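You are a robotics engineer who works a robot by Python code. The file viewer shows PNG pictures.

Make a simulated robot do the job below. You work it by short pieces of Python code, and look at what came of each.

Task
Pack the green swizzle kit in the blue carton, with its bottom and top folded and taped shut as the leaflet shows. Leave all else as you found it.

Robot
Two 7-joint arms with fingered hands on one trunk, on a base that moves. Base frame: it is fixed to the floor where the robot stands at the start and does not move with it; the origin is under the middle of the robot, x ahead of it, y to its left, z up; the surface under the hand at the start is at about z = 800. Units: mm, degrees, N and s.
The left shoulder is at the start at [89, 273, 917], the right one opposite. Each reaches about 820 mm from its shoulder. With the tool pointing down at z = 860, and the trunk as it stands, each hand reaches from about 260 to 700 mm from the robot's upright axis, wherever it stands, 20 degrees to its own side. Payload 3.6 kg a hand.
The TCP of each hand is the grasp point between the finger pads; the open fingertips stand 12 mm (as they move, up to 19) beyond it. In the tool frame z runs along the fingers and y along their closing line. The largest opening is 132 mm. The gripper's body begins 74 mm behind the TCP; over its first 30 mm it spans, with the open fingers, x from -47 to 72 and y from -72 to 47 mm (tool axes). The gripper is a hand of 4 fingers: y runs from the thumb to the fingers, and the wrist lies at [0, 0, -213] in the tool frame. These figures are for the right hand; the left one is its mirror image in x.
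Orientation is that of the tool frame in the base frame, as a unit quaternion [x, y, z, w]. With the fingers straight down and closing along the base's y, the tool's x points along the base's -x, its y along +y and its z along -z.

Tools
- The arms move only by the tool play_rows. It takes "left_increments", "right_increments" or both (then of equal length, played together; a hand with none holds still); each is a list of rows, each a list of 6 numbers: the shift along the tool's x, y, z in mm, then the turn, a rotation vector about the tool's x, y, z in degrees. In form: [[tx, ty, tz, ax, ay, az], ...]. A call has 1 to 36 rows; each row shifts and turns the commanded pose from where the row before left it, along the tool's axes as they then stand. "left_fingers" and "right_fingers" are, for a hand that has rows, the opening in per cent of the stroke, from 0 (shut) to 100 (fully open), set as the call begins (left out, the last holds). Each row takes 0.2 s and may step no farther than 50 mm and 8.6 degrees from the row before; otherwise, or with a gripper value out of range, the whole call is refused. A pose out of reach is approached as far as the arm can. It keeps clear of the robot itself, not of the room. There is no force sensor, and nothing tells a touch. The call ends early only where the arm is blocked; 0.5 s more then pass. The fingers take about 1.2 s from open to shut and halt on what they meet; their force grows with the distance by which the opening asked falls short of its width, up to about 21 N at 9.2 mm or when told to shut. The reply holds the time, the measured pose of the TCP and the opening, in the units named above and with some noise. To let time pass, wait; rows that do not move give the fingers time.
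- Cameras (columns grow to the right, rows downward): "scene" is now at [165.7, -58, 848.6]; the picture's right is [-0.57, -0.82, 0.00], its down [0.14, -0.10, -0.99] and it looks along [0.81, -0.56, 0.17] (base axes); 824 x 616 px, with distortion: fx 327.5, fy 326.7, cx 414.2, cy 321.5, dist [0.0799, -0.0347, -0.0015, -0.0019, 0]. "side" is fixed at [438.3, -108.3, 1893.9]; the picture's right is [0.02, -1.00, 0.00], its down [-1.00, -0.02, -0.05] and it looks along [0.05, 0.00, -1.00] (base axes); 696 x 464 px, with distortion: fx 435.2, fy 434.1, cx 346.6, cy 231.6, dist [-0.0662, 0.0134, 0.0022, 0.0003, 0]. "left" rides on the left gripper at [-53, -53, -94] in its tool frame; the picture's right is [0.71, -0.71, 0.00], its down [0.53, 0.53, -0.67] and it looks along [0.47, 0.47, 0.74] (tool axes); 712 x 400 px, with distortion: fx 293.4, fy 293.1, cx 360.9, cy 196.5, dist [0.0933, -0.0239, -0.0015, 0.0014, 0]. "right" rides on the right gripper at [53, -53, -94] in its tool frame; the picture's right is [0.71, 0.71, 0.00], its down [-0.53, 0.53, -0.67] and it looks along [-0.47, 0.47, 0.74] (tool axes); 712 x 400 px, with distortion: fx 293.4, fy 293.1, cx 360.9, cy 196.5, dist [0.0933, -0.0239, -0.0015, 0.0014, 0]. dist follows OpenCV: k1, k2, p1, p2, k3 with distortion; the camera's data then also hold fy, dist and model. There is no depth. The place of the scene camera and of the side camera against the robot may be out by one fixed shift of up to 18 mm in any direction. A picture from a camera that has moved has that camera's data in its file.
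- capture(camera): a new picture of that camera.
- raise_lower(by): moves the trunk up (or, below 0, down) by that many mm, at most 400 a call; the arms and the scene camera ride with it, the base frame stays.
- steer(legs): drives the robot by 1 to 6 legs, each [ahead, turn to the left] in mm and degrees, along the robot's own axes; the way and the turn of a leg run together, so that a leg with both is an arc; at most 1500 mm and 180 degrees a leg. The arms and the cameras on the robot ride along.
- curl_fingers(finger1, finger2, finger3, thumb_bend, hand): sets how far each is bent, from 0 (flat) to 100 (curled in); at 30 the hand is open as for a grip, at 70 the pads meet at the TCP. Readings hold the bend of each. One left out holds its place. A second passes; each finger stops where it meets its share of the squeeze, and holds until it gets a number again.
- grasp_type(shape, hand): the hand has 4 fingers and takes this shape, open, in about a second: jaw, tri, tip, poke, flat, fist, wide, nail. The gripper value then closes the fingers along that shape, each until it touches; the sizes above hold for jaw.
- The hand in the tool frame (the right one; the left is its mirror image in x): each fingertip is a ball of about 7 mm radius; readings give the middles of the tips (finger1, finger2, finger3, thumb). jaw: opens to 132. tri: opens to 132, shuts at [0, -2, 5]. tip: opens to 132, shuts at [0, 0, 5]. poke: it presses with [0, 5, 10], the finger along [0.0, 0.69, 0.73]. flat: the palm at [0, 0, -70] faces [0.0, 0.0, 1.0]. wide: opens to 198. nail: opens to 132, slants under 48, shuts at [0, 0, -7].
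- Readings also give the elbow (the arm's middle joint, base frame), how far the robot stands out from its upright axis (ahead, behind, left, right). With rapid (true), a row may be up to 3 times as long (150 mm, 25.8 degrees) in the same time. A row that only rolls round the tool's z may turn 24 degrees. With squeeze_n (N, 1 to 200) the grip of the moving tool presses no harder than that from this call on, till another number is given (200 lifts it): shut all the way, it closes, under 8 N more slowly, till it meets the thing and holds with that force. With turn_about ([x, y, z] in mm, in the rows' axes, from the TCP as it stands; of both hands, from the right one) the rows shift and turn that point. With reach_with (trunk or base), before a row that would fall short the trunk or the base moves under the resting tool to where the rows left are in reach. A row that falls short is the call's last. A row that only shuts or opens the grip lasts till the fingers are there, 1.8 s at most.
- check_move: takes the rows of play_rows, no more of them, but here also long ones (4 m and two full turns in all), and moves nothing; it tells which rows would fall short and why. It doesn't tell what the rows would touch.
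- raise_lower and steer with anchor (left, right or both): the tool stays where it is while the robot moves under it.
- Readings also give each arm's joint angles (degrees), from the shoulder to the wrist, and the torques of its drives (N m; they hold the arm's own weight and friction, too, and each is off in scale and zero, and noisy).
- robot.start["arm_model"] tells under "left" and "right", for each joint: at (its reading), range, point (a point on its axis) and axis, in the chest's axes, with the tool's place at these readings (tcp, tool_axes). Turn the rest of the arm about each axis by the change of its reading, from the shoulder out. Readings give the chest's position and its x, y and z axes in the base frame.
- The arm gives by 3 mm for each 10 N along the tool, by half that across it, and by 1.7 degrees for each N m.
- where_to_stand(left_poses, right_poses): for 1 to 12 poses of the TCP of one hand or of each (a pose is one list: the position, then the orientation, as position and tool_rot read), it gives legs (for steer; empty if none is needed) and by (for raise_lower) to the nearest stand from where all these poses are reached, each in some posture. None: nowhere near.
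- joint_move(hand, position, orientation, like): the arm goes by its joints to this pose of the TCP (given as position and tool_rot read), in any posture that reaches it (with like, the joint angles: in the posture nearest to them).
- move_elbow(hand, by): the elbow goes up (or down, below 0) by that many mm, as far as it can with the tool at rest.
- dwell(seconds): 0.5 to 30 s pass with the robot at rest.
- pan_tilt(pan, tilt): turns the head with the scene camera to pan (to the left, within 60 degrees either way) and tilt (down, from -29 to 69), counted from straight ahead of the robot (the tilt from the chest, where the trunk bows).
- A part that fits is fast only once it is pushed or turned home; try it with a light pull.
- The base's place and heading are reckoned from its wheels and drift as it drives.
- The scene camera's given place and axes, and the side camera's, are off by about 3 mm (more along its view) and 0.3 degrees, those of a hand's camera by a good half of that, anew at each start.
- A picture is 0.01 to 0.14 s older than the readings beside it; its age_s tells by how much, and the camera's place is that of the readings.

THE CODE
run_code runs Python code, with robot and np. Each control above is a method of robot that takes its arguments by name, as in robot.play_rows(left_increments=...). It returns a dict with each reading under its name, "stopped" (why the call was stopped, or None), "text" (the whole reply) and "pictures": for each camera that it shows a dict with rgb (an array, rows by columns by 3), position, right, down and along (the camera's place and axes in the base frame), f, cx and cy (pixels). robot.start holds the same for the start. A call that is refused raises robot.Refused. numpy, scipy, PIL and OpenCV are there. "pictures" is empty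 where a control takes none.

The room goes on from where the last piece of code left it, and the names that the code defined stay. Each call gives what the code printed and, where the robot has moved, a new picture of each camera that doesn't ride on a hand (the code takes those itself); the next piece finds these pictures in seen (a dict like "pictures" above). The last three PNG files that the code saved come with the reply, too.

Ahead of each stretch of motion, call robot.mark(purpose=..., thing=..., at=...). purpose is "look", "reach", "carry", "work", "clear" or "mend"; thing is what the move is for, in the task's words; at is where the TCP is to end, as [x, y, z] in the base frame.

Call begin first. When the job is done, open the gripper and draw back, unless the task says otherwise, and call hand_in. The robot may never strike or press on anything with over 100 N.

Request:
begin()

```text
The code runs in /workdir/runs/start0.
time: 0.0
left_position: [354.4, -4.5, 989.8]
left_tool_rot: [0.0, 1.0, 0.0, -0.001]
left_width: 131.9
left_shape: jaw
left_bend: [30.0, 30.0, 30.0, 30.0]
left_fingertips: [[-72.8, -0.1, 5.3], [0.0, 73.7, 5.4], [72.4, -0.4, 4.9], [0.1, -73.6, 5.3]]
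left_joint angles: [128.5, 28.9, -50.9, 85.5, -62.1, 115.2, 7.4]
left_joint torques: [11.48, 4.15, 4.22, -2.03, 0.02, 0.04, 0.0]
left_elbow: [359.6, 251.8, 1068.6]
right_position: [320.5, -269.7, 1014.2]
right_tool_rot: [0.0, 1.0, 0.001, 0.0]
right_width: 132.1
right_shape: jaw
right_bend: [30.0, 30.0, 30.0, 30.0]
right_fingertips: [[72.4, -0.2, 5.6], [0.5, 71.8, 4.4], [-72.4, -0.2, 5.5], [-0.2, -72.8, 5.4]]
right_joint angles: [137.0, 83.9, -67.9, 111.4, 138.4, -115.2, -18.7]
right_joint torques: [6.68, -1.58, 3.54, -2.67, 0.01, 0.02, -0.04]
right_elbow: [220.7, -501.0, 1088.1]
trunk travel left (down, up): [-170.0, 506.0]
robot x, y, heading: [1.6, -1.2, -0.0]
stands out: [435.0, 254.0, 339.0, 567.0]
chest position: [47.2, 0.6, 893.1]
chest axes: [[0.9746, 0.0002, -0.2238], [-0.0001, 1.0, 0.0], [0.2238, 0.0, 0.9746]]
head pan, tilt: [-34.7, -10.0]
at 0 s; pictures: scene, side
```

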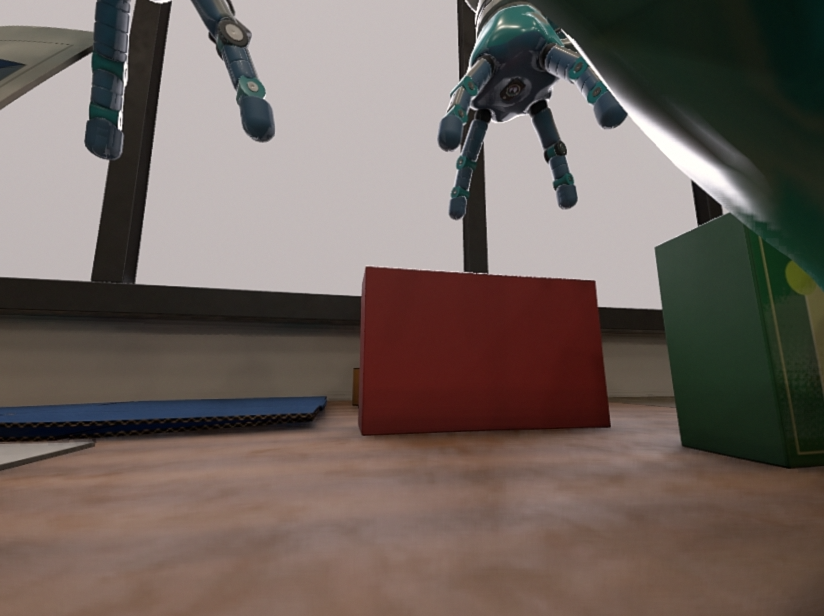

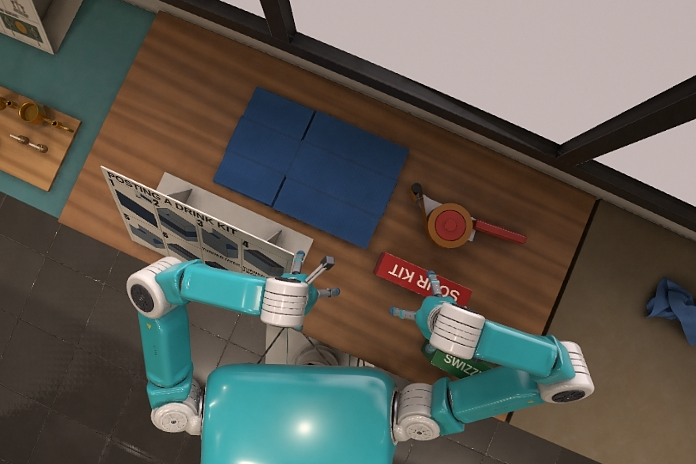

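```python
from PIL import Image
import cv2
print(robot.start.keys())
print(robot.start.get("arm_model"))
def save(p,name,scale=1,crop=None):
    im=Image.fromarray(p['rgb'])
    if crop: im=im.crop(crop)
    if scale!=1: im=im.resize((int(im.width*scale),int(im.height*scale)),Image.LANCZOS)
    im.save(name)
P={}
for c in ['side','left','right','scene']:
    r=robot.capture(camera=c)
    P[c]=r['pictures'][c]
    print(c,{k:v for k,v in P[c].items() if k!='rgb'})
save(P['side'],'side.png',2.5)
save(P['left'],'left.png',2)
save(P['right'],'right.png',2)
```

```text
dict_keys(['stopped', 'text', 'time', 'left_position', 'left_tool_rot', 'left_width', 'left_shape', 'left_bend', 'left_fingertips', 'left_joint angles', 'left_joint torques', 'left_elbow', 'right_position', 'right_tool_rot', 'right_width', 'right_shape', 'right_bend', 'right_fingertips', 'right_joint angles', 'right_joint torques', 'right_elbow', 'trunk travel left (down, up)', 'robot x, y, heading', 'stands out', 'chest position', 'chest axes', 'head pan, tilt', 'pictures', 'arm_model'])
{'left': {'at': [128.48, 28.89, -50.93, 85.54, -62.12, 115.21, 7.4], 'range': [[-66.0, 170.0], [-23.0, 147.0], [-147.0, 147.0], [2.0, 144.0], [-164.0, 164.0], [-115.0, 115.0], [-172.0, 172.0]], 'point': [[18.8, 214.6, 1.3], [34.5, 273.0, 32.5], [106.2, 274.3, 92.6], [265.6, 251.0, 243.0], [269.3, 170.8, 296.7], [228.4, -4.9, 372.9], [240.7, -4.9, 319.3]], 'axis': [[0.0003, -0.9554, -0.2955], [-0.623, -0.2313, 0.7473], [-0.7659, -0.0138, -0.6428], [0.5838, -0.4336, -0.6864], [0.2088, 0.8972, -0.3891], [0.9665, -0.1287, 0.222], [-0.2239, 0.0001, 0.9746]], 'slides': [False, False, False, False, False, False, False], 'tcp': [276.0, -4.9, 165.4], 'tool_axes': [[-0.9746, -0.0001, -0.2239], [-0.0001, 1.0, -0.0001], [0.2239, -0.0001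, -0.9746]]}, 'right': {'at': [136.98, 83.92, -67.94, 111.39, 138.39, -115.23, -18.65], 'range': [[-66.0, 170.0], [-23.0, 147.0], [-147.0, 147.0], [2.0, 144.0], [-164.0, 164.0], [-115.0, 115.0], [-172.0, 172.0]], 'point': [[18.8, -214.5, 1.3], [32.5, -272.3, 34.6], [57.7, -346.4, 85.9], [125.3, -501.7, 226.8], [153.0, -437.8, 293.8], [189.5, -270.1, 388.1], [201.9, -270.0, 334.5]], 'axis': [[-0.0003, -0.9553, 0.2956], [0.7317, -0.2017, -0.6511], [0.2689, -0.7923, 0.5477], [-0.9134, -0.0294, 0.406], [0.1864, 0.8564, 0.4814], [0.9232, -0.3203, 0.2124], [0.2245, 0.0011, -0.9745]], 'slides': [False, False, False, False, False, False, False], 'tcp': [237.3, -269.9, 180.6], 'tool_axes': [[-0.9745, 0.0005, -0.2245], [0.0002, 1.0, 0.0012], [0.2245, 0.0011, -0.9745]]}}
side {'position': array([ 438.3, -108.3, 1893.9]), 'right': array([ 0.0227, -0.9997,  0.    ]), 'down': array([-0.9983, -0.0226, -0.0536]), 'along': array([ 0.0535,  0.0012, -0.9986]), 'f': 435.2, 'cx': 346.6, 'cy': 231.6, 'fy': 434.1, 'dist': array([-0.0662,  0.0134,  0.0022,  0.0003,  0.    ]), 'model': 'radial', 'age_s': 0.111}
left {'position': array([ 409. ,  -57.3, 1083.8]), 'right': array([-0.706 , -0.7083, -0.    ]), 'down': array([-0.5267,  0.525 ,  0.6686]), 'along': array([-0.4735,  0.472 , -0.7437]), 'f': 293.4, 'cx': 360.9, 'cy': 196.5, 'fy': 293.1, 'dist': array([ 0.0933, -0.0239, -0.0015,  0.0014,  0.    ]), 'model': 'radial', 'age_s': 0.114}
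right {'position': array([ 265.9, -321.3, 1107.5]), 'right': array([-0.7063,  0.7079,  0.0014]), 'down': array([0.5265, 0.5239, 0.6697]), 'along': array([ 0.4733,  0.4737, -0.7427]), 'f': 293.4, 'cx': 360.9, 'cy': 196.5, 'fy': 293.1, 'dist': array([ 0.0933, -0.0239, -0.0015,  0.0014,  0.    ]), 'model': 'radial', 'age_s': 0.1}
scene {'position': array([165.7, -58. , 848.6]), 'right': array([-5.689e-01, -8.224e-01,  5.000e-04]), 'down': array([ 0.1412, -0.0983, -0.9851]), 'along': array([ 0.8102, -0.5604,  0.172 ]), 'f': 327.5, 'cx': 414.2, 'cy': 321.5, 'fy': 326.7, 'dist': array([ 0.0799, -0.0347, -0.0015, -0.0019,  0.    ]), 'model': 'radial', 'age_s': 0.099}
at 0 s; pictures: side.png, left.png, right.png
```

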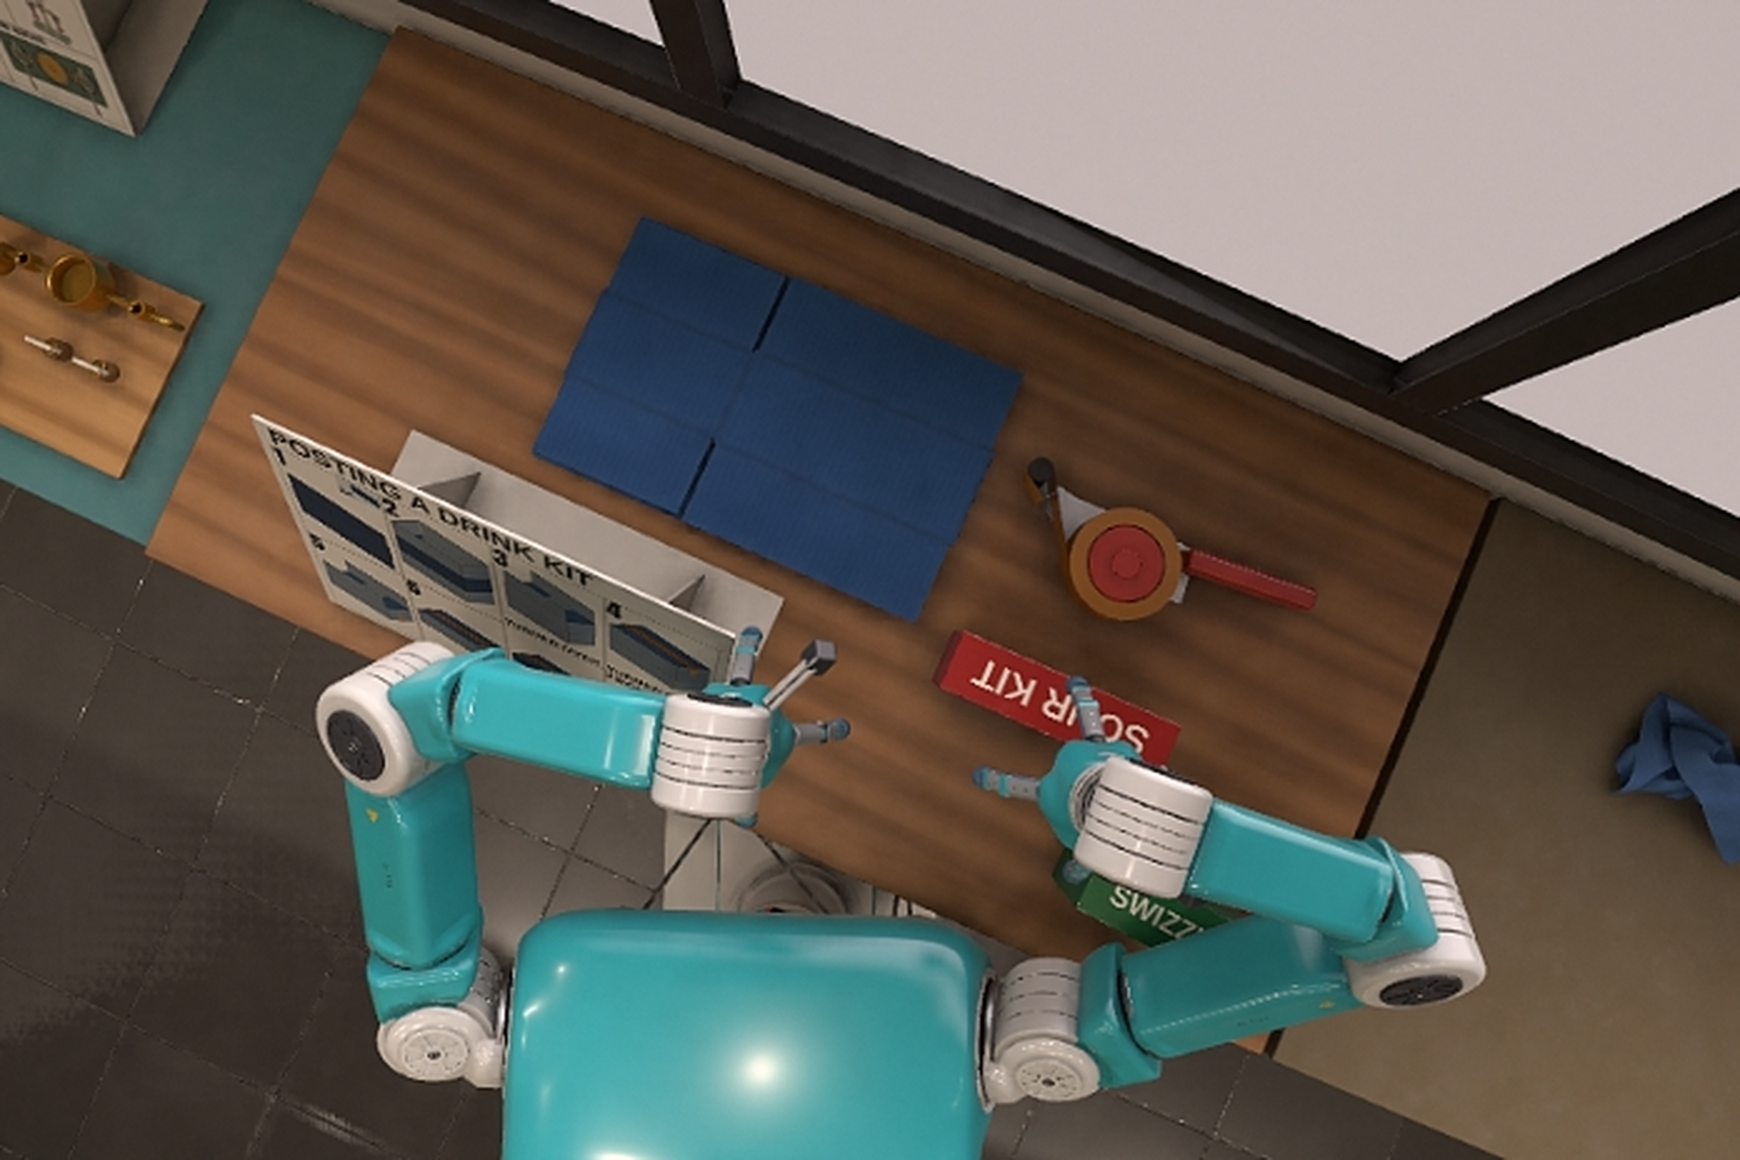

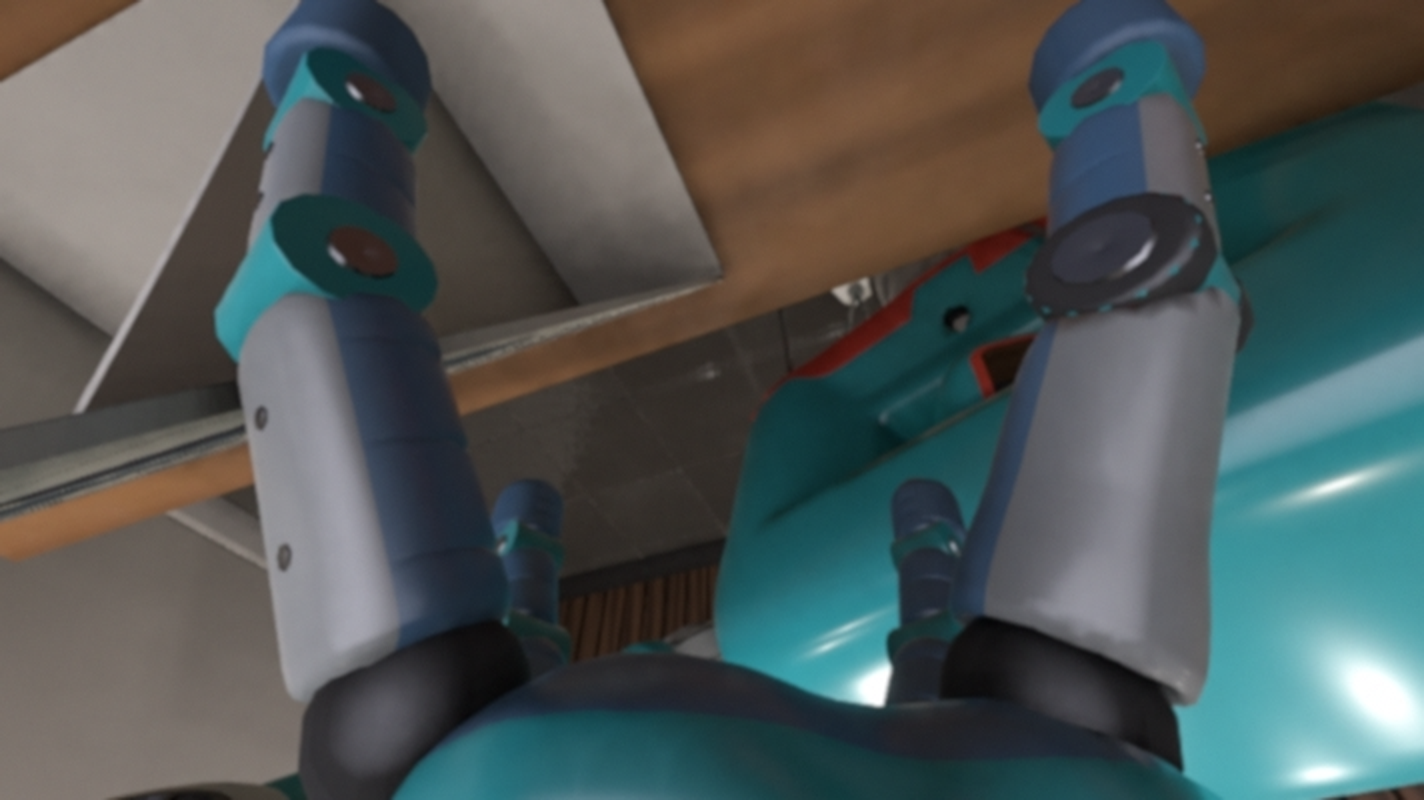

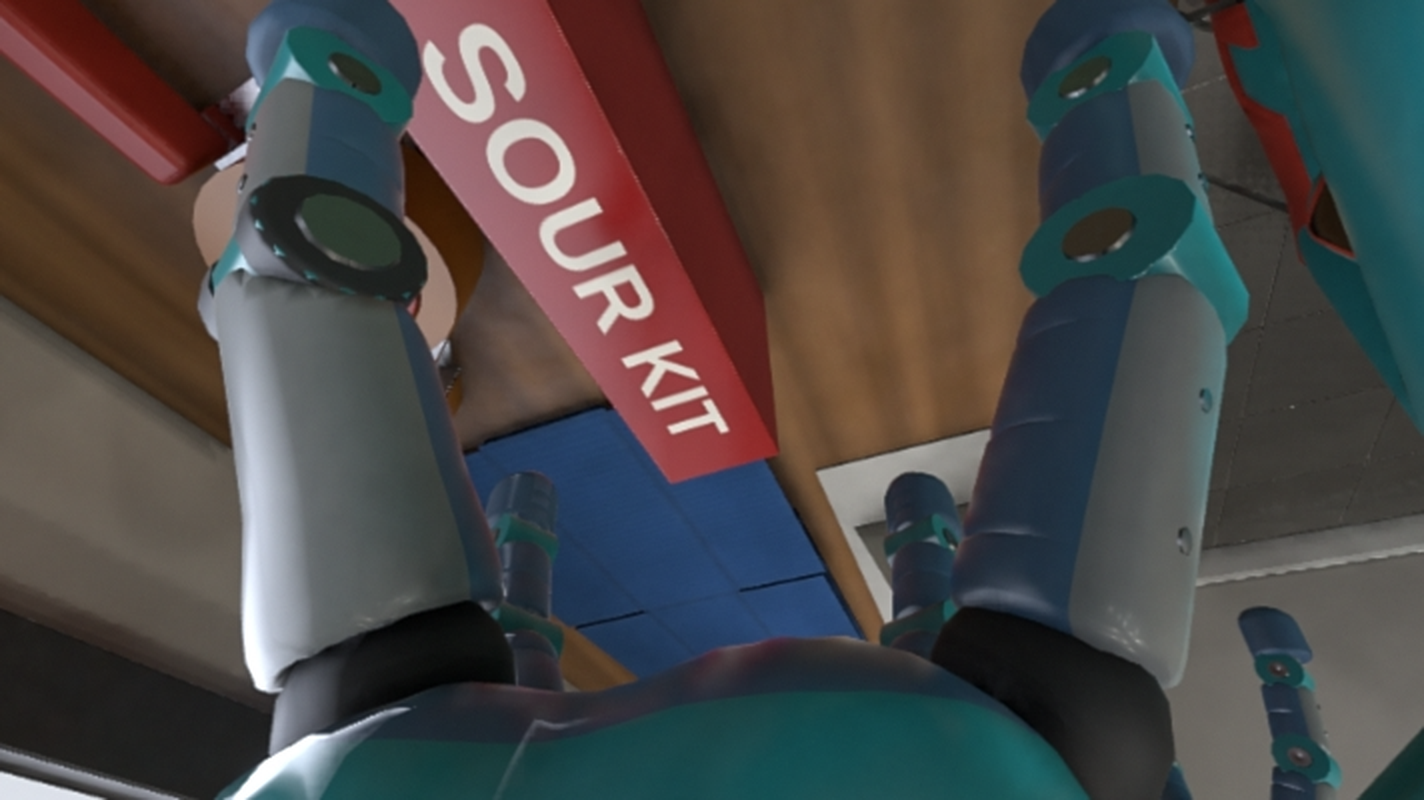

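```python
robot.mark(purpose="look", thing="leaflet", at=[354,-4,990])
r=robot.pan_tilt(pan=42,tilt=-22)
print(r['text'])
p=robot.capture(camera='scene')['pictures']['scene']
P['leaf']=p
save(p,'scene.png',2)
```

```text
time: 1.9
left_position: [354.1, -4.3, 989.3]
left_tool_rot: [0.0, 1.0, 0.0, -0.001]
left_width: 131.9
left_shape: jaw
left_bend: [30.0, 30.0, 30.0, 30.0]
left_fingertips: [[-72.8, -0.1, 5.3], [0.0, 73.7, 5.4], [72.4, -0.4, 4.9], [0.1, -73.6, 5.3]]
left_joint angles: [128.4, 28.9, -50.9, 85.7, -62.1, 115.2, 7.5]
left_joint torques: [11.23, 4.48, 4.31, -2.19, -0.01, 0.05, 0.04]
left_elbow: [359.6, 251.8, 1068.6]
right_position: [320.6, -269.3, 1013.7]
right_tool_rot: [0.0, 1.0, 0.001, -0.001]
right_width: 132.1
right_shape: jaw
right_bend: [30.0, 30.0, 30.0, 30.0]
right_fingertips: [[72.4, -0.2, 5.6], [0.5, 71.8, 4.4], [-72.4, -0.2, 5.5], [-0.2, -72.8, 5.4]]
right_joint angles: [136.9, 83.9, -67.9, 111.5, 138.4, -115.2, -18.6]
right_joint torques: [6.86, -1.48, 3.57, -2.68, -0.02, 0.02, -0.05]
right_elbow: [220.7, -501.0, 1088.1]
trunk travel left (down, up): [-170.0, 506.0]
robot x, y, heading: [1.6, -1.2, -0.0]
stands out: [435.0, 254.0, 339.0, 567.0]
chest position: [47.2, 0.6, 893.1]
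chest axes: [[0.9746, 0.0002, -0.2238], [-0.0001, 1.0, 0.0], [0.2238, 0.0, 0.9746]]
head pan, tilt: [42.0, 0.0]
cut short: leg 1
at 2 s; pictures: scene, side, scene.png
```

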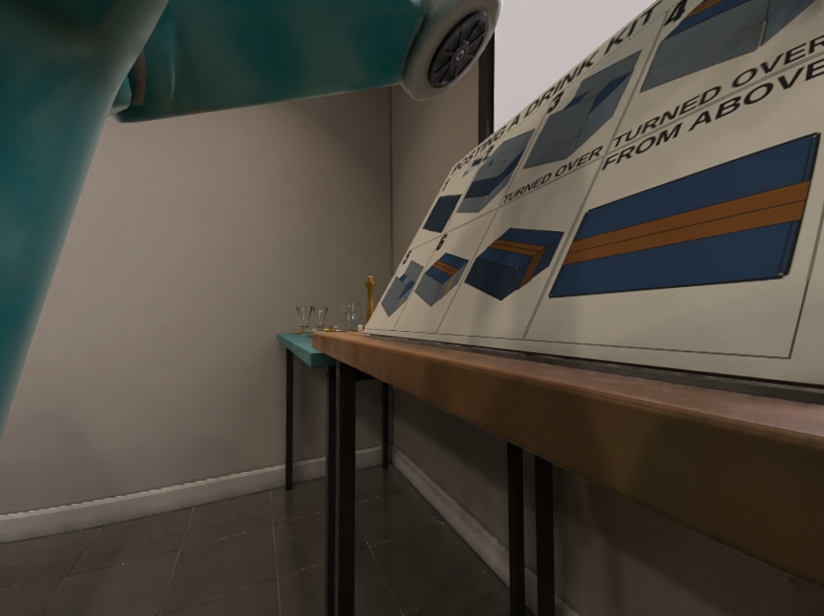

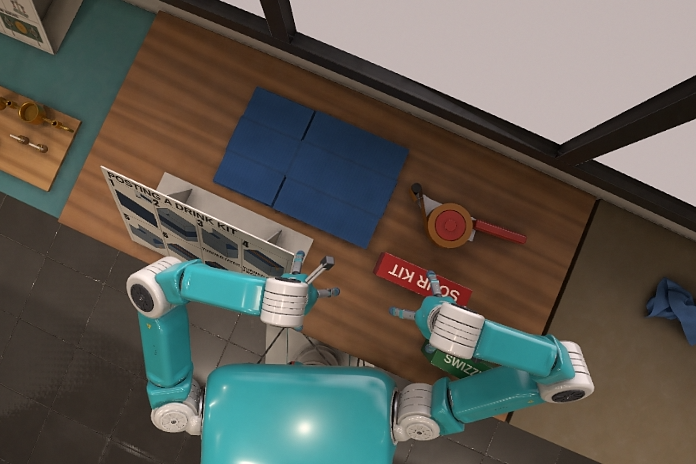

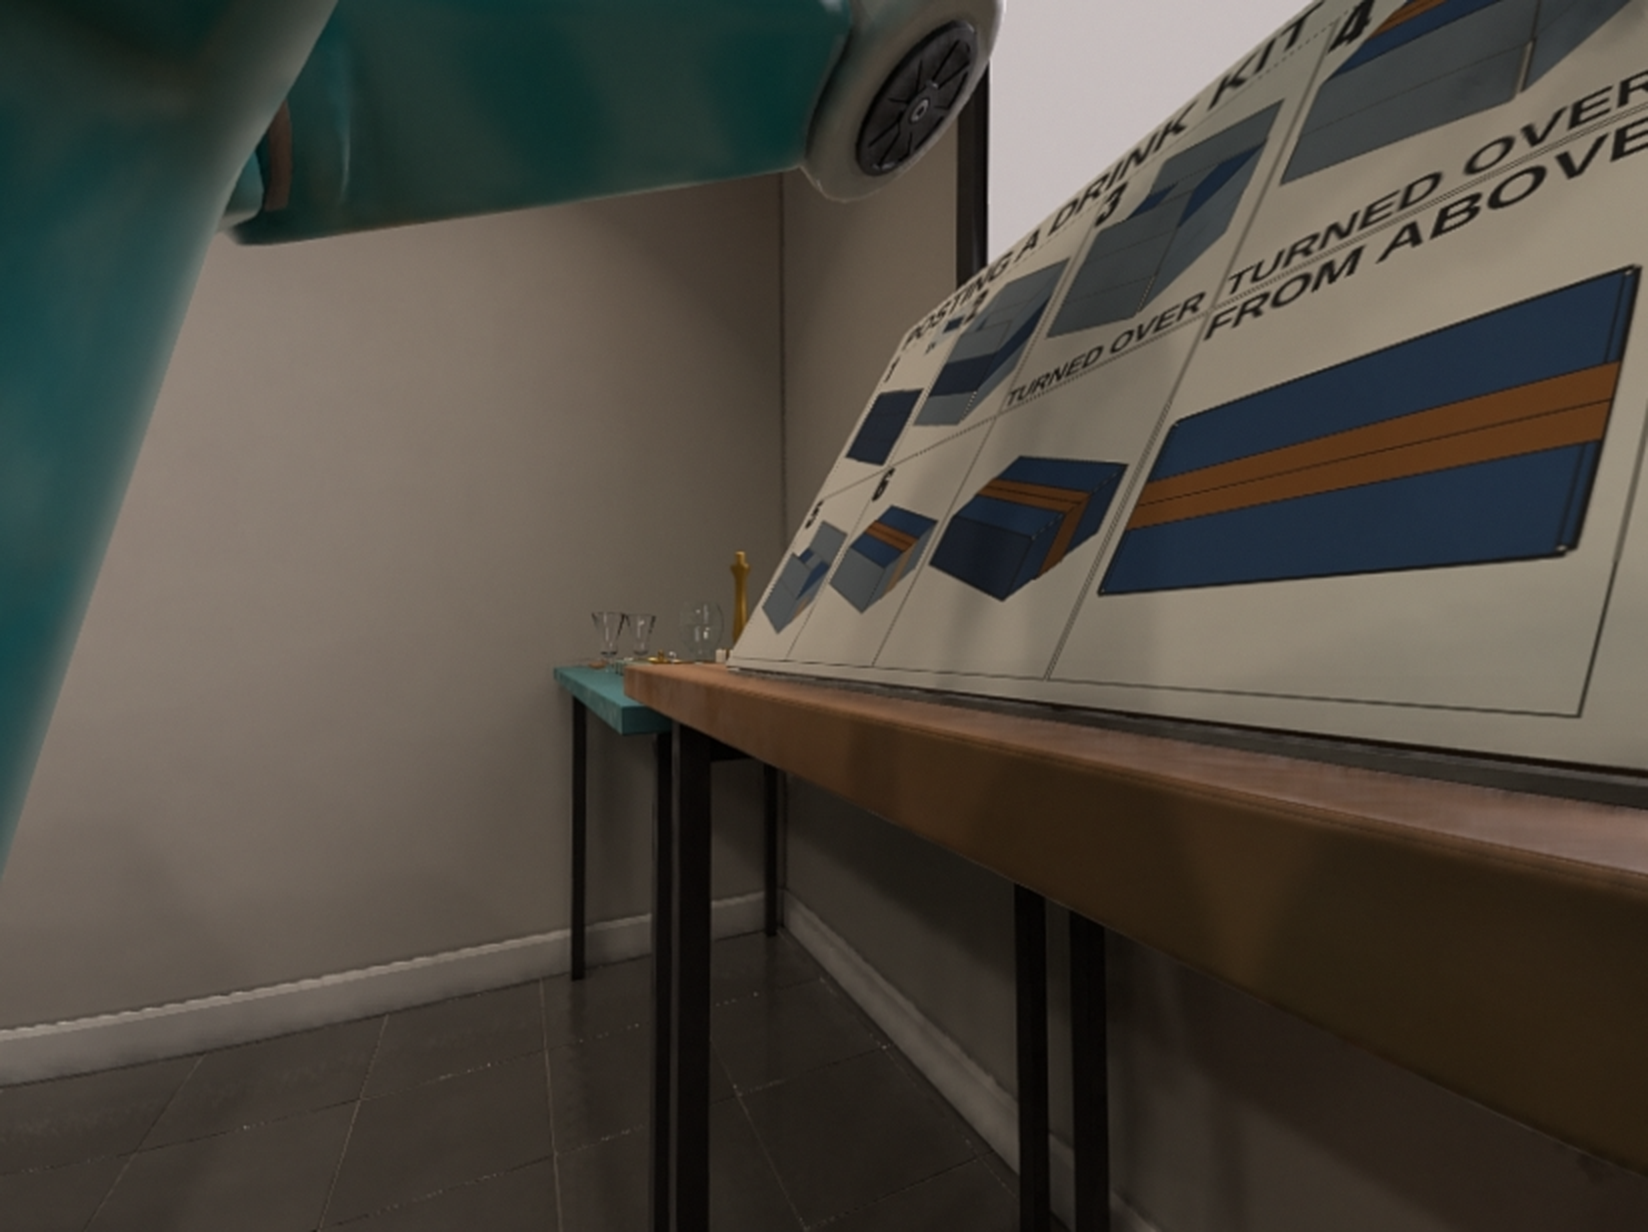

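```python
from scipy.spatial.transform import Rotation as Rot
np.set_printoptions(precision=1,suppress=True,linewidth=160)
def Kof(p): return np.array([[p['f'],0,p['cx']],[0,p.get('fy',p['f']),p['cy']],[0,0,1.]])
def Rof(p): return np.array([p['right'],p['down'],p['along']],float)
def ray(p,uv):
    uv=np.array(uv,float).reshape(-1,1,2)
    n=cv2.undistortPointsIter(uv,Kof(p),np.array(p['dist'],float),None,None,(3,100,1e-8)).reshape(-1,2)
    d=np.c_[n,np.ones(len(n))]@Rof(p)
    return d/np.linalg.norm(d,axis=1,keepdims=True)
def hit(p,uv,z=800):
    d=ray(p,uv); o=np.array(p['position'],float)
    t=(z-o[2])/d[:,2]
    r=o+d*t[:,None]
    return r[0] if len(r)==1 else r
def proj(p,X):
    X=np.array(X,float).reshape(-1,3)
    c=(X-np.array(p['position']))@Rof(p).T
    x=c[:,0]/c[:,2]; y=c[:,1]/c[:,2]
    k1,k2,p1,p2,k3=p['dist']; r2=x*x+y*y
    f=1+k1*r2+k2*r2*r2+k3*r2**3
    xd=x*f+2*p1*x*y+p2*(r2+2*x*x); yd=y*f+p1*(r2+2*y*y)+2*p2*x*y
    uv=np.c_[p['f']*xd+p['cx'],p.get('fy',p['f'])*yd+p['cy']]
    uv[(c[:,2]<=0)|(r2>3.2)]=-1e4
    return uv
def tri(obs):
    A=np.zeros((3,3));b=np.zeros(3)
    L=[]
    for p,uv in obs:
        d=ray(p,uv)[0];o=np.array(p['position'],float)
        M=np.eye(3)-np.outer(d,d);A+=M;b+=M@o;L.append((M,o))
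    X=np.linalg.solve(A,b)
    return X,[float(np.linalg.norm(M@(X-o))) for M,o in L]
def rect(p,O,U,V,w,h,s=2):
    # picture of plane O+u*U+v*V, u right, v down, s px per mm
    u,v=np.meshgrid(np.arange(int(w*s))/s,np.arange(int(h*s))/s)
    X=np.array(O)+u[...,None]*np.array(U)+v[...,None]*np.array(V)
    uv=proj(p,X.reshape(-1,3)).reshape(u.shape+(2,)).astype(np.float32)
    return cv2.remap(p['rgb'],uv[...,0],uv[...,1],cv2.INTER_CUBIC)
S=P['side']
def s25(u,v): return ((u+.5)/2.5-.5,(v+.5)/2.5-.5)
for n,uv,z in [('c far left',(641,217),806),('c far right',(1022,374),806),('c near right',(916,621),806),('c near left',(533,453),806),
   ('slot far out',(788,279),806),('slot far in',(755,350),806),('slot near in',(713,438),806),('slot near out',(682,514),806),
   ('table FL',(398,27),800),('table NL',(146,551),800),('table FR',(1492,497),800),('table NR',(1266,1052),800),
   ('leaf foot FL',(413,431),803),('leaf foot FR',(784,600),803),('leaf bottom L',(331,598),803),('gun roller',(1041,470),850),('gun hub',(1125,563),855),('gun end',(1314,598),840)]:
    print(n,hit(S,s25(*uv),z))
print(tri([(S,s25(252,414)),(P['leaf'],(452,166))]))
print(tri([(S,s25(331,598)),(P['leaf'],(363.5,333))]))
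```

```text
c far left [867.4 135.  806. ]
c far right [ 710.1 -259.4  806. ]
c near right [ 456.3 -156.6  806. ]
c near left [618.4 235.3 806. ]
slot far out [803.9 -18.9 806. ]
slot far in [728.8  12.5 806. ]
slot near in [637.1  52.3 806. ]
slot near out [558.9  81.  806. ]
table FL [1080.   408.3  800. ]
table NL [511.  642.3 800. ]
table FR [ 598.3 -750.3  800. ]
table NR [  31.8 -517.   800. ]
leaf foot FL [639.8 362.2 803. ]
leaf foot FR [474.5 -23.9 803. ]
leaf bottom L [466.3 439.2 803. ]
gun roller [ 604.8 -272.9  850. ]
gun hub [ 515.9 -354.2  855. ]
gun end [ 487.2 -544.9  840. ]
(array([ 598.4,  378.5, 1075.2]), [4.911696781321487, 4.91169678132144])
(array([463.5, 437.2, 812.2]), [3.467193325135078, 3.467193325135193])
at 2 s; pictures: none, as the robot has not moved
```

```python
th=np.radians(-22.6)
TX=np.array([np.cos(th),np.sin(th),0]);TY=np.array([-np.sin(th),np.cos(th),0]);TZ=np.array([0,0,1.])
RT=np.c_[TX,TY,TZ]
def T2B(p): return np.array(p,float)@RT.T
def B2T(p): return np.array(p,float)@RT
A=np.array([598.4,378.5,1075.2]);Bq=np.array([463.5,437.2,812.2])
print(B2T(A),B2T(Bq))
V=(Bq-A);V-=TY*(V@TY);V/=np.linalg.norm(V)
a=rect(S,A+TY*10-V*10,-TY,V,450,320,3.5);b=rect(P['leaf'],A+TY*10-V*10,-TY,V,450,320,3.5)
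Image.fromarray(a).save('a.png');Image.fromarray(b).save('b.png')
LA,LV=A,V
```

```text
[ 407.   579.4 1075.2] [259.9 581.7 812.2]
at 2 s; pictures: a.png, b.png
```

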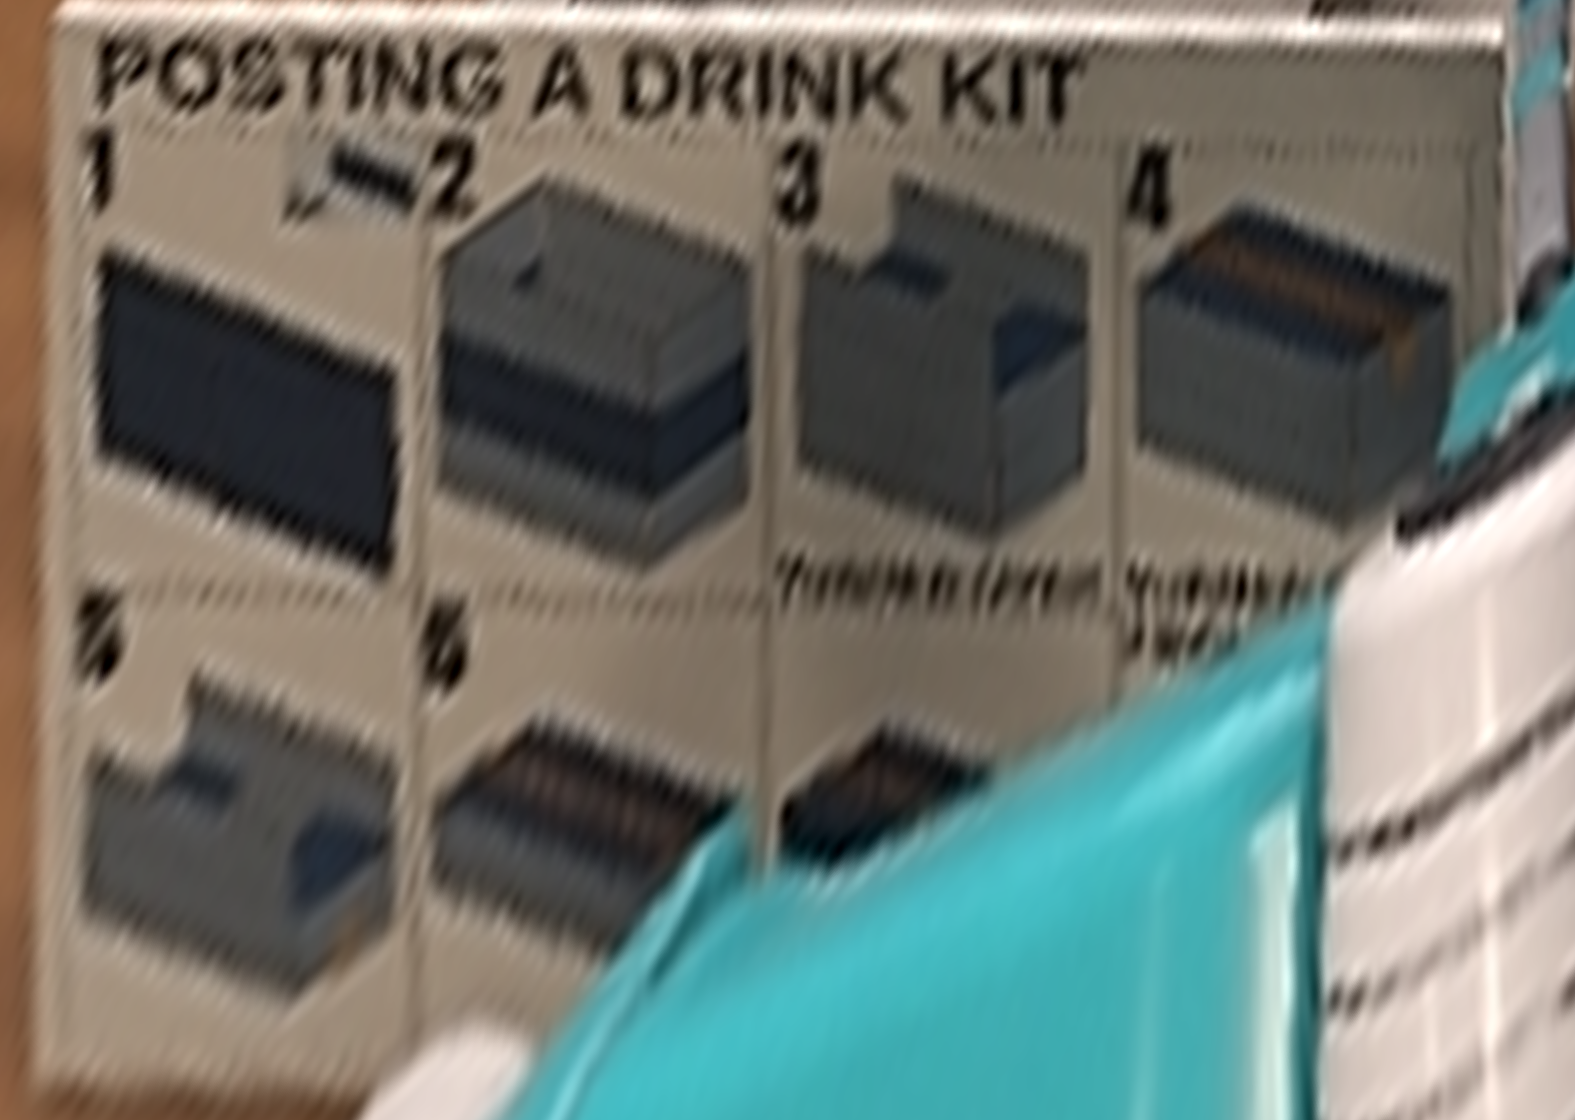

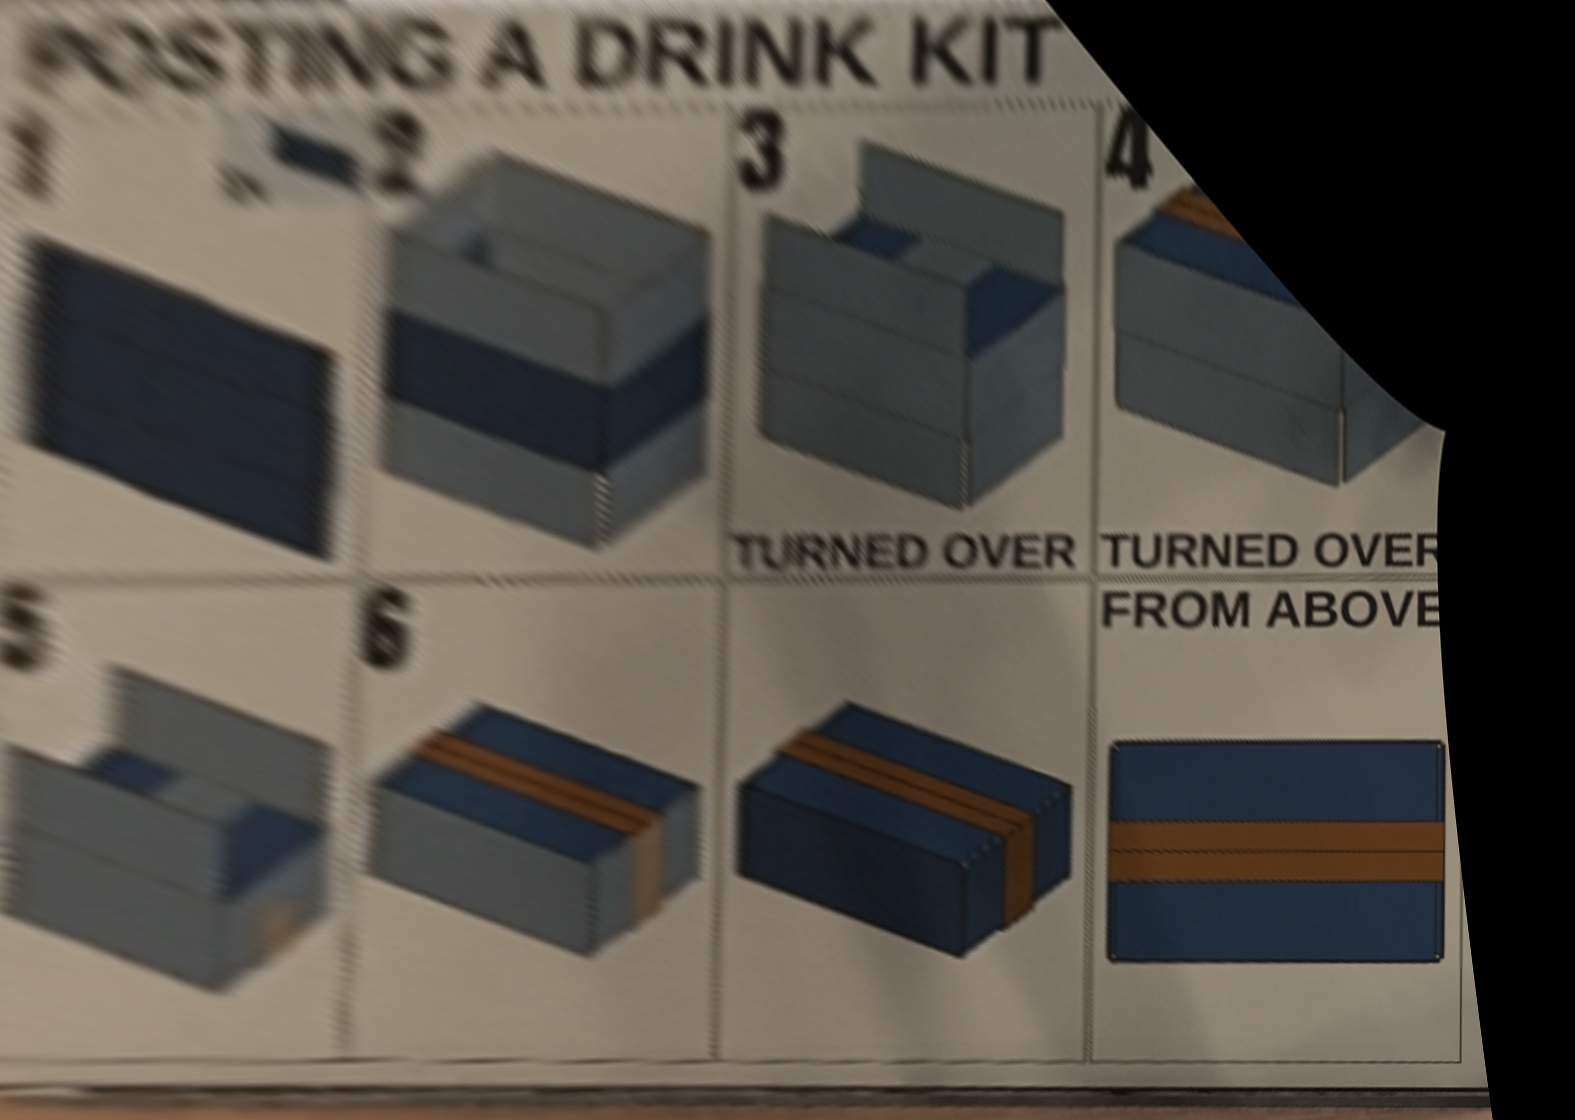

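```python
def topview(p,z=800,x0=150,x1=900,y0=-520,y1=820,s=1.2,grid=100,name='top.png'):
    im=rect(p,T2B([x1,y1,z]),-TY,-TX,y1-y0,x1-x0,s).copy()
    if grid:
        for X in range(int(np.ceil(x0/grid))*grid,int(x1),grid):
            v=int((x1-X)*s);cv2.line(im,(0,v),(im.shape[1],v),(255,255,0),1);cv2.putText(im,str(X),(2,v-2),0,.45,(255,255,255),1)
        for Y in range(int(np.ceil(y0/grid))*grid,int(y1),grid):
            u=int((y1-Y)*s);cv2.line(im,(u,0),(u,im.shape[0]),(255,255,0),1);cv2.putText(im,str(Y),(u+2,12),0,.45,(255,255,255),1)
    if name: Image.fromarray(im).save(name)
    return im
def avg(c,n=6):
    ps=[robot.capture(camera=c)['pictures'][c] for _ in range(n)]
    p=dict(ps[-1]);p['rgb']=np.mean([q['rgb'].astype(float) for q in ps],0).round().astype(np.uint8)
    return p
S0=avg('side',8)
topview(S0)
topview(S0,z=840,x0=480,x1=740,y0=-380,y1=40,s=3.5,grid=0,name='gun.png')
AM=robot.start['arm_model']
def fk(hand,q,full=False):
    m=AM[hand];R=np.eye(3);t=np.zeros(3);pts=[];axs=[]
    for i in range(7):
        a=np.array(m['axis'][i]);a=a/np.linalg.norm(a);p=np.array(m['point'][i])
        pts.append(R@p+t);axs.append(R@a)
        Ri=Rot.from_rotvec(a*np.radians(q[i]-m['at'][i])).as_matrix()
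        t=R@(p-Ri@p)+t;R=R@Ri
    tcp=R@np.array(m['tcp'])+t;Rt=R@np.array(m['tool_axes']).T
    return (tcp,Rt,np.array(pts),np.array(axs)) if full else (tcp,Rt)
for h in ['left','right']:
    t,Rr,pts,axs=fk(h,[0,0,0,0,0,0,0],True);print(h,t,'\n',Rr,'\n',pts,'\n',np.round(axs,2).tolist())
```

```text
left [  19.6  282.7 -811.5] 
 [[-0.  1.  0.]
 [ 1.  0. -0.]
 [-0.  0. -1.]] 
 [[  18.8  214.6    1.3]
 [  18.8  282.6    1.3]
 [  18.9  282.6  -92.3]
 [  48.3  282.7 -310.7]
 [  19.2  282.6 -402.8]
 [  19.4  282.6 -598.6]
 [  19.5  282.6 -653.6]] 
 [[0.0, -0.96, -0.3], [1.0, 0.0, 0.0], [-0.0, -0.0, 1.0], [0.0, -1.0, 0.0], [-0.0, 0.0, 1.0], [0.0, -1.0, 0.0], [-0.0, 0.0, 1.0]]
right [  19.5 -282.7 -811.6] 
 [[-0.  1.  0.]
 [ 1.  0. -0.]
 [-0.  0. -1.]] 
 [[  18.8 -214.5    1.3]
 [  18.8 -282.6    1.3]
 [  18.9 -282.5  -92.3]
 [  48.2 -282.6 -310.6]
 [  19.2 -282.6 -402.8]
 [  19.4 -282.7 -598.6]
 [  19.5 -282.7 -653.7]] 
 [[-0.0, -0.96, 0.3], [-1.0, 0.0, -0.0], [0.0, -0.0, -1.0], [-0.0, -1.0, 0.0], [0.0, -0.0, -1.0], [-0.0, -1.0, 0.0], [0.0, -0.0, -1.0]]
at 2 s; pictures: top.png, gun.png
```

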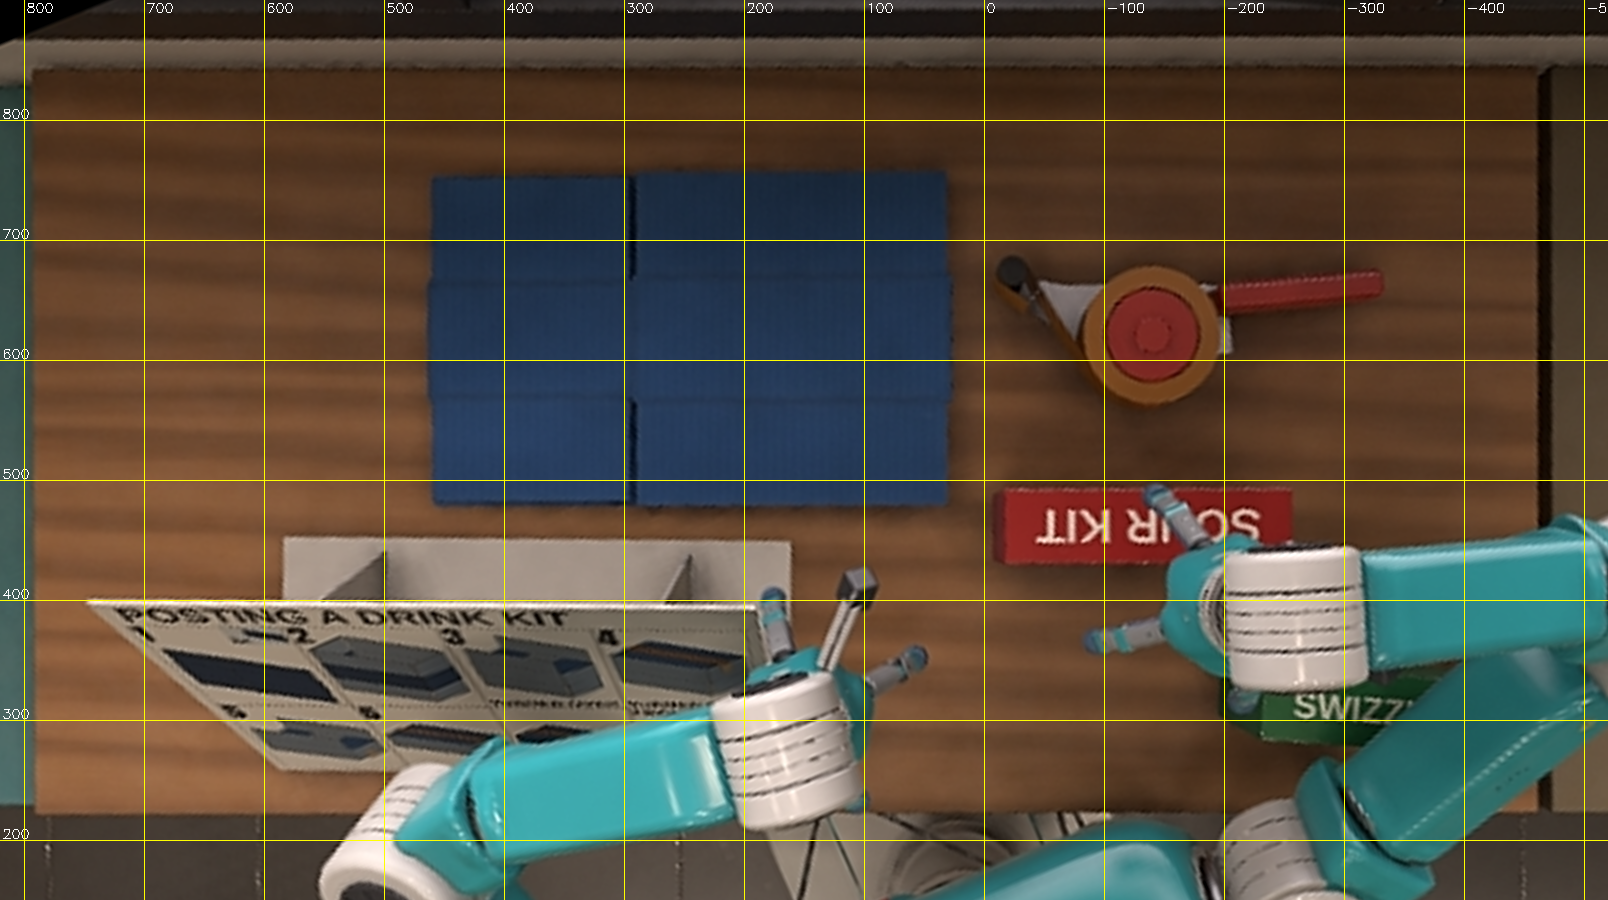

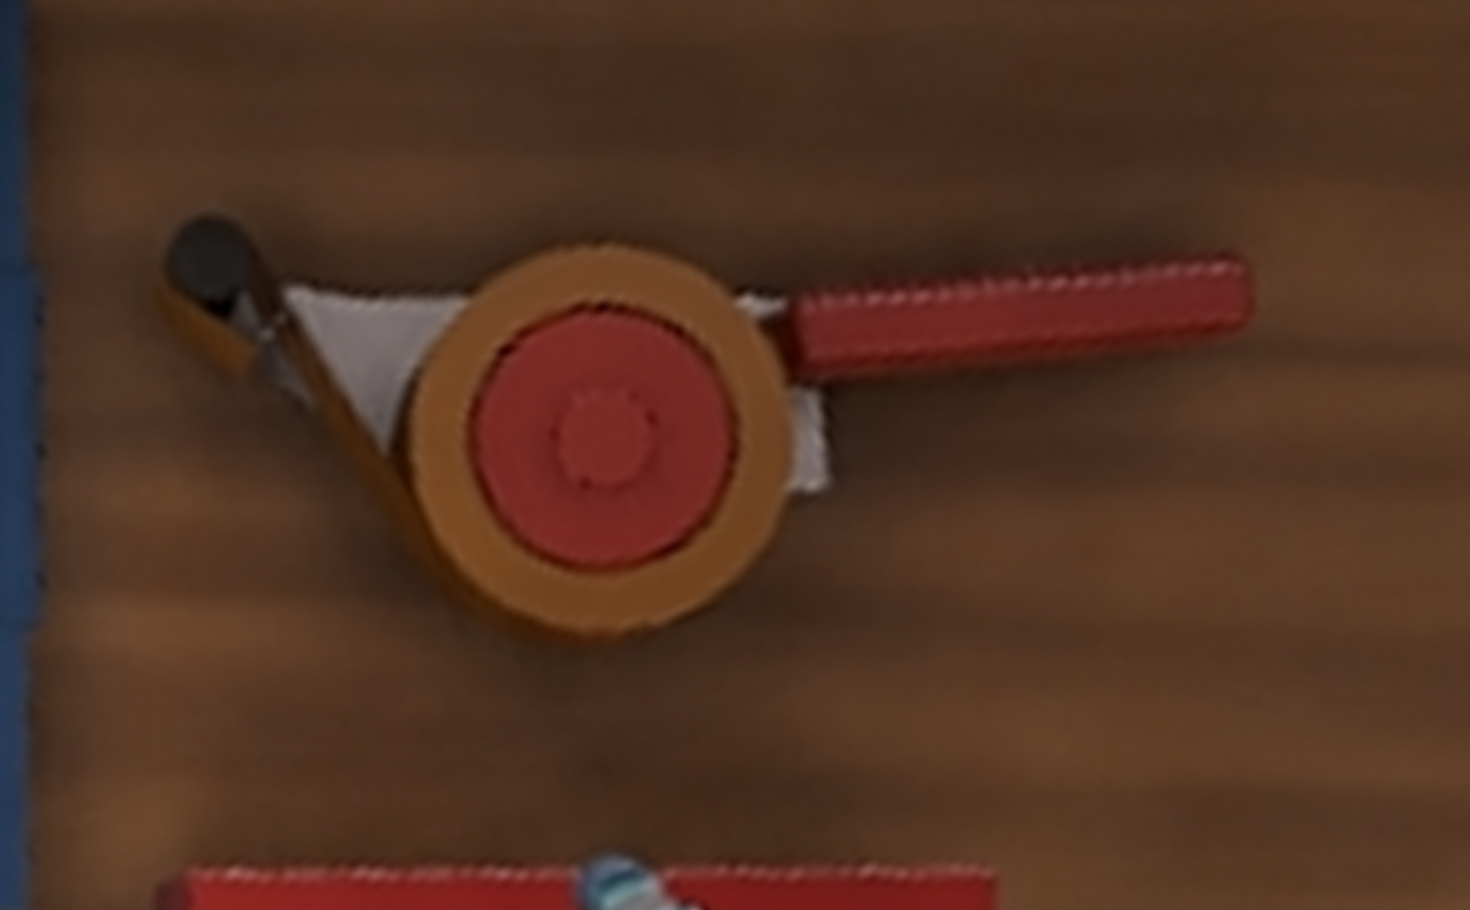

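```python
from scipy.spatial.transform import Slerp
ST={'r':r}
CMD={}
def meas(h,r=None):
    r=r or ST['r']
    return np.array(r[h+'_position'],float),Rot.from_quat(r[h+'_tool_rot'])
def sync(h=None):
    for k in ([h] if h else ['left','right']): CMD[k]=meas(k)
def measT(h):
    p,R=meas(h);return B2T(p),RT.T@R.as_matrix()
def show(r=None,hands=('left','right')):
    r=r or ST['r']
    print('t',r['time'],'stopped',r['stopped'], [l for l in r['text'].split('\n') if ('short' in l or 'block' in l)])
    for h in hands:
        p,R=meas(h,r);M=RT.T@R.as_matrix()
        print(h,'T',B2T(p),'x',np.round(M[:,0],2).tolist(),'y',np.round(M[:,1],2).tolist(),'z',np.round(M[:,2],2).tolist(),'w',r[h+'_width'],r[h+'_shape'],r[h+'_bend'])
        if h in CMD: print('   err',B2T(p-CMD[h][0]),np.round(np.degrees((R*CMD[h][1].inv()).as_rotvec())@RT,1),end=' ')
        print('  q',r[h+'_joint angles'],'elbT',B2T(r[h+'_elbow']),'tq',r[h+'_joint torques'])
    print('chestT',B2T(r['chest position']),np.round(np.array(r['chest axes'])[2]@RT,3).tolist(),'base',r['robot x, y, heading'],'out',r['stands out'],'trunk',r['trunk travel left (down, up)'])
def rows_from(p0,R0,poses):
    rows=[]
    for p,R in poses:
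        rows.append([float(v) for v in np.r_[R0.inv().apply(p-p0),np.degrees((R0.inv()*R).as_rotvec())]])
        p0,R0=p,R
    return rows
sync()
robot.mark(purpose="reach", thing="blue carton", at=[330,-35,1370])
p0,R0=CMD['left'];tgt=p0+T2B([-10,-40,0])
r=robot.play_rows(left_increments=rows_from(p0,R0,[((p0+tgt)/2,R0),(tgt,R0)]));ST['r']=r
r=robot.raise_lower(by=380);ST['r']=r
sync();show()
```

```text
t 8.6 stopped None []
left T [ 318.1   90.2 1370.8] x [-0.92, -0.38, -0.01] y [-0.38, 0.92, 0.0] z [0.01, 0.0, -1.0] w 131.9 jaw [30.0, 30.0, 30.0, 30.0]
   err [0. 0. 0.] [0. 0. 0.]   q [121.1, 22.6, -57.4, 75.6, -62.2, 110.6, -0.7] elbT [ 192.7  323.9 1471.1] tq [11.29, 5.47, 4.08, -2.54, 0.06, 0.07, 0.02]
right T [ 398.7 -127.4 1394.8] x [-0.92, -0.39, -0.0] y [-0.39, 0.92, -0.0] z [0.0, -0.0, -1.0] w 132.1 jaw [30.0, 30.0, 30.0, 30.0]
   err [0. 0. 0.] [0. 0. 0.]   q [117.7, 76.8, -65.4, 104.5, 131.5, -115.1, -24.6] elbT [ 366.4 -378.5 1468.3] tq [8.4, 0.25, 3.98, -2.59, 0.02, -0.07, -0.04]
chestT [   1.4   -0.3 1273. ] [0.004, 0.002, 1.0] base [1.6, -1.2, -0.0] out [410.0, 254.0, 342.0, 556.0] trunk [-550.0, 126.0]
at 9 s; pictures: scene, side
```

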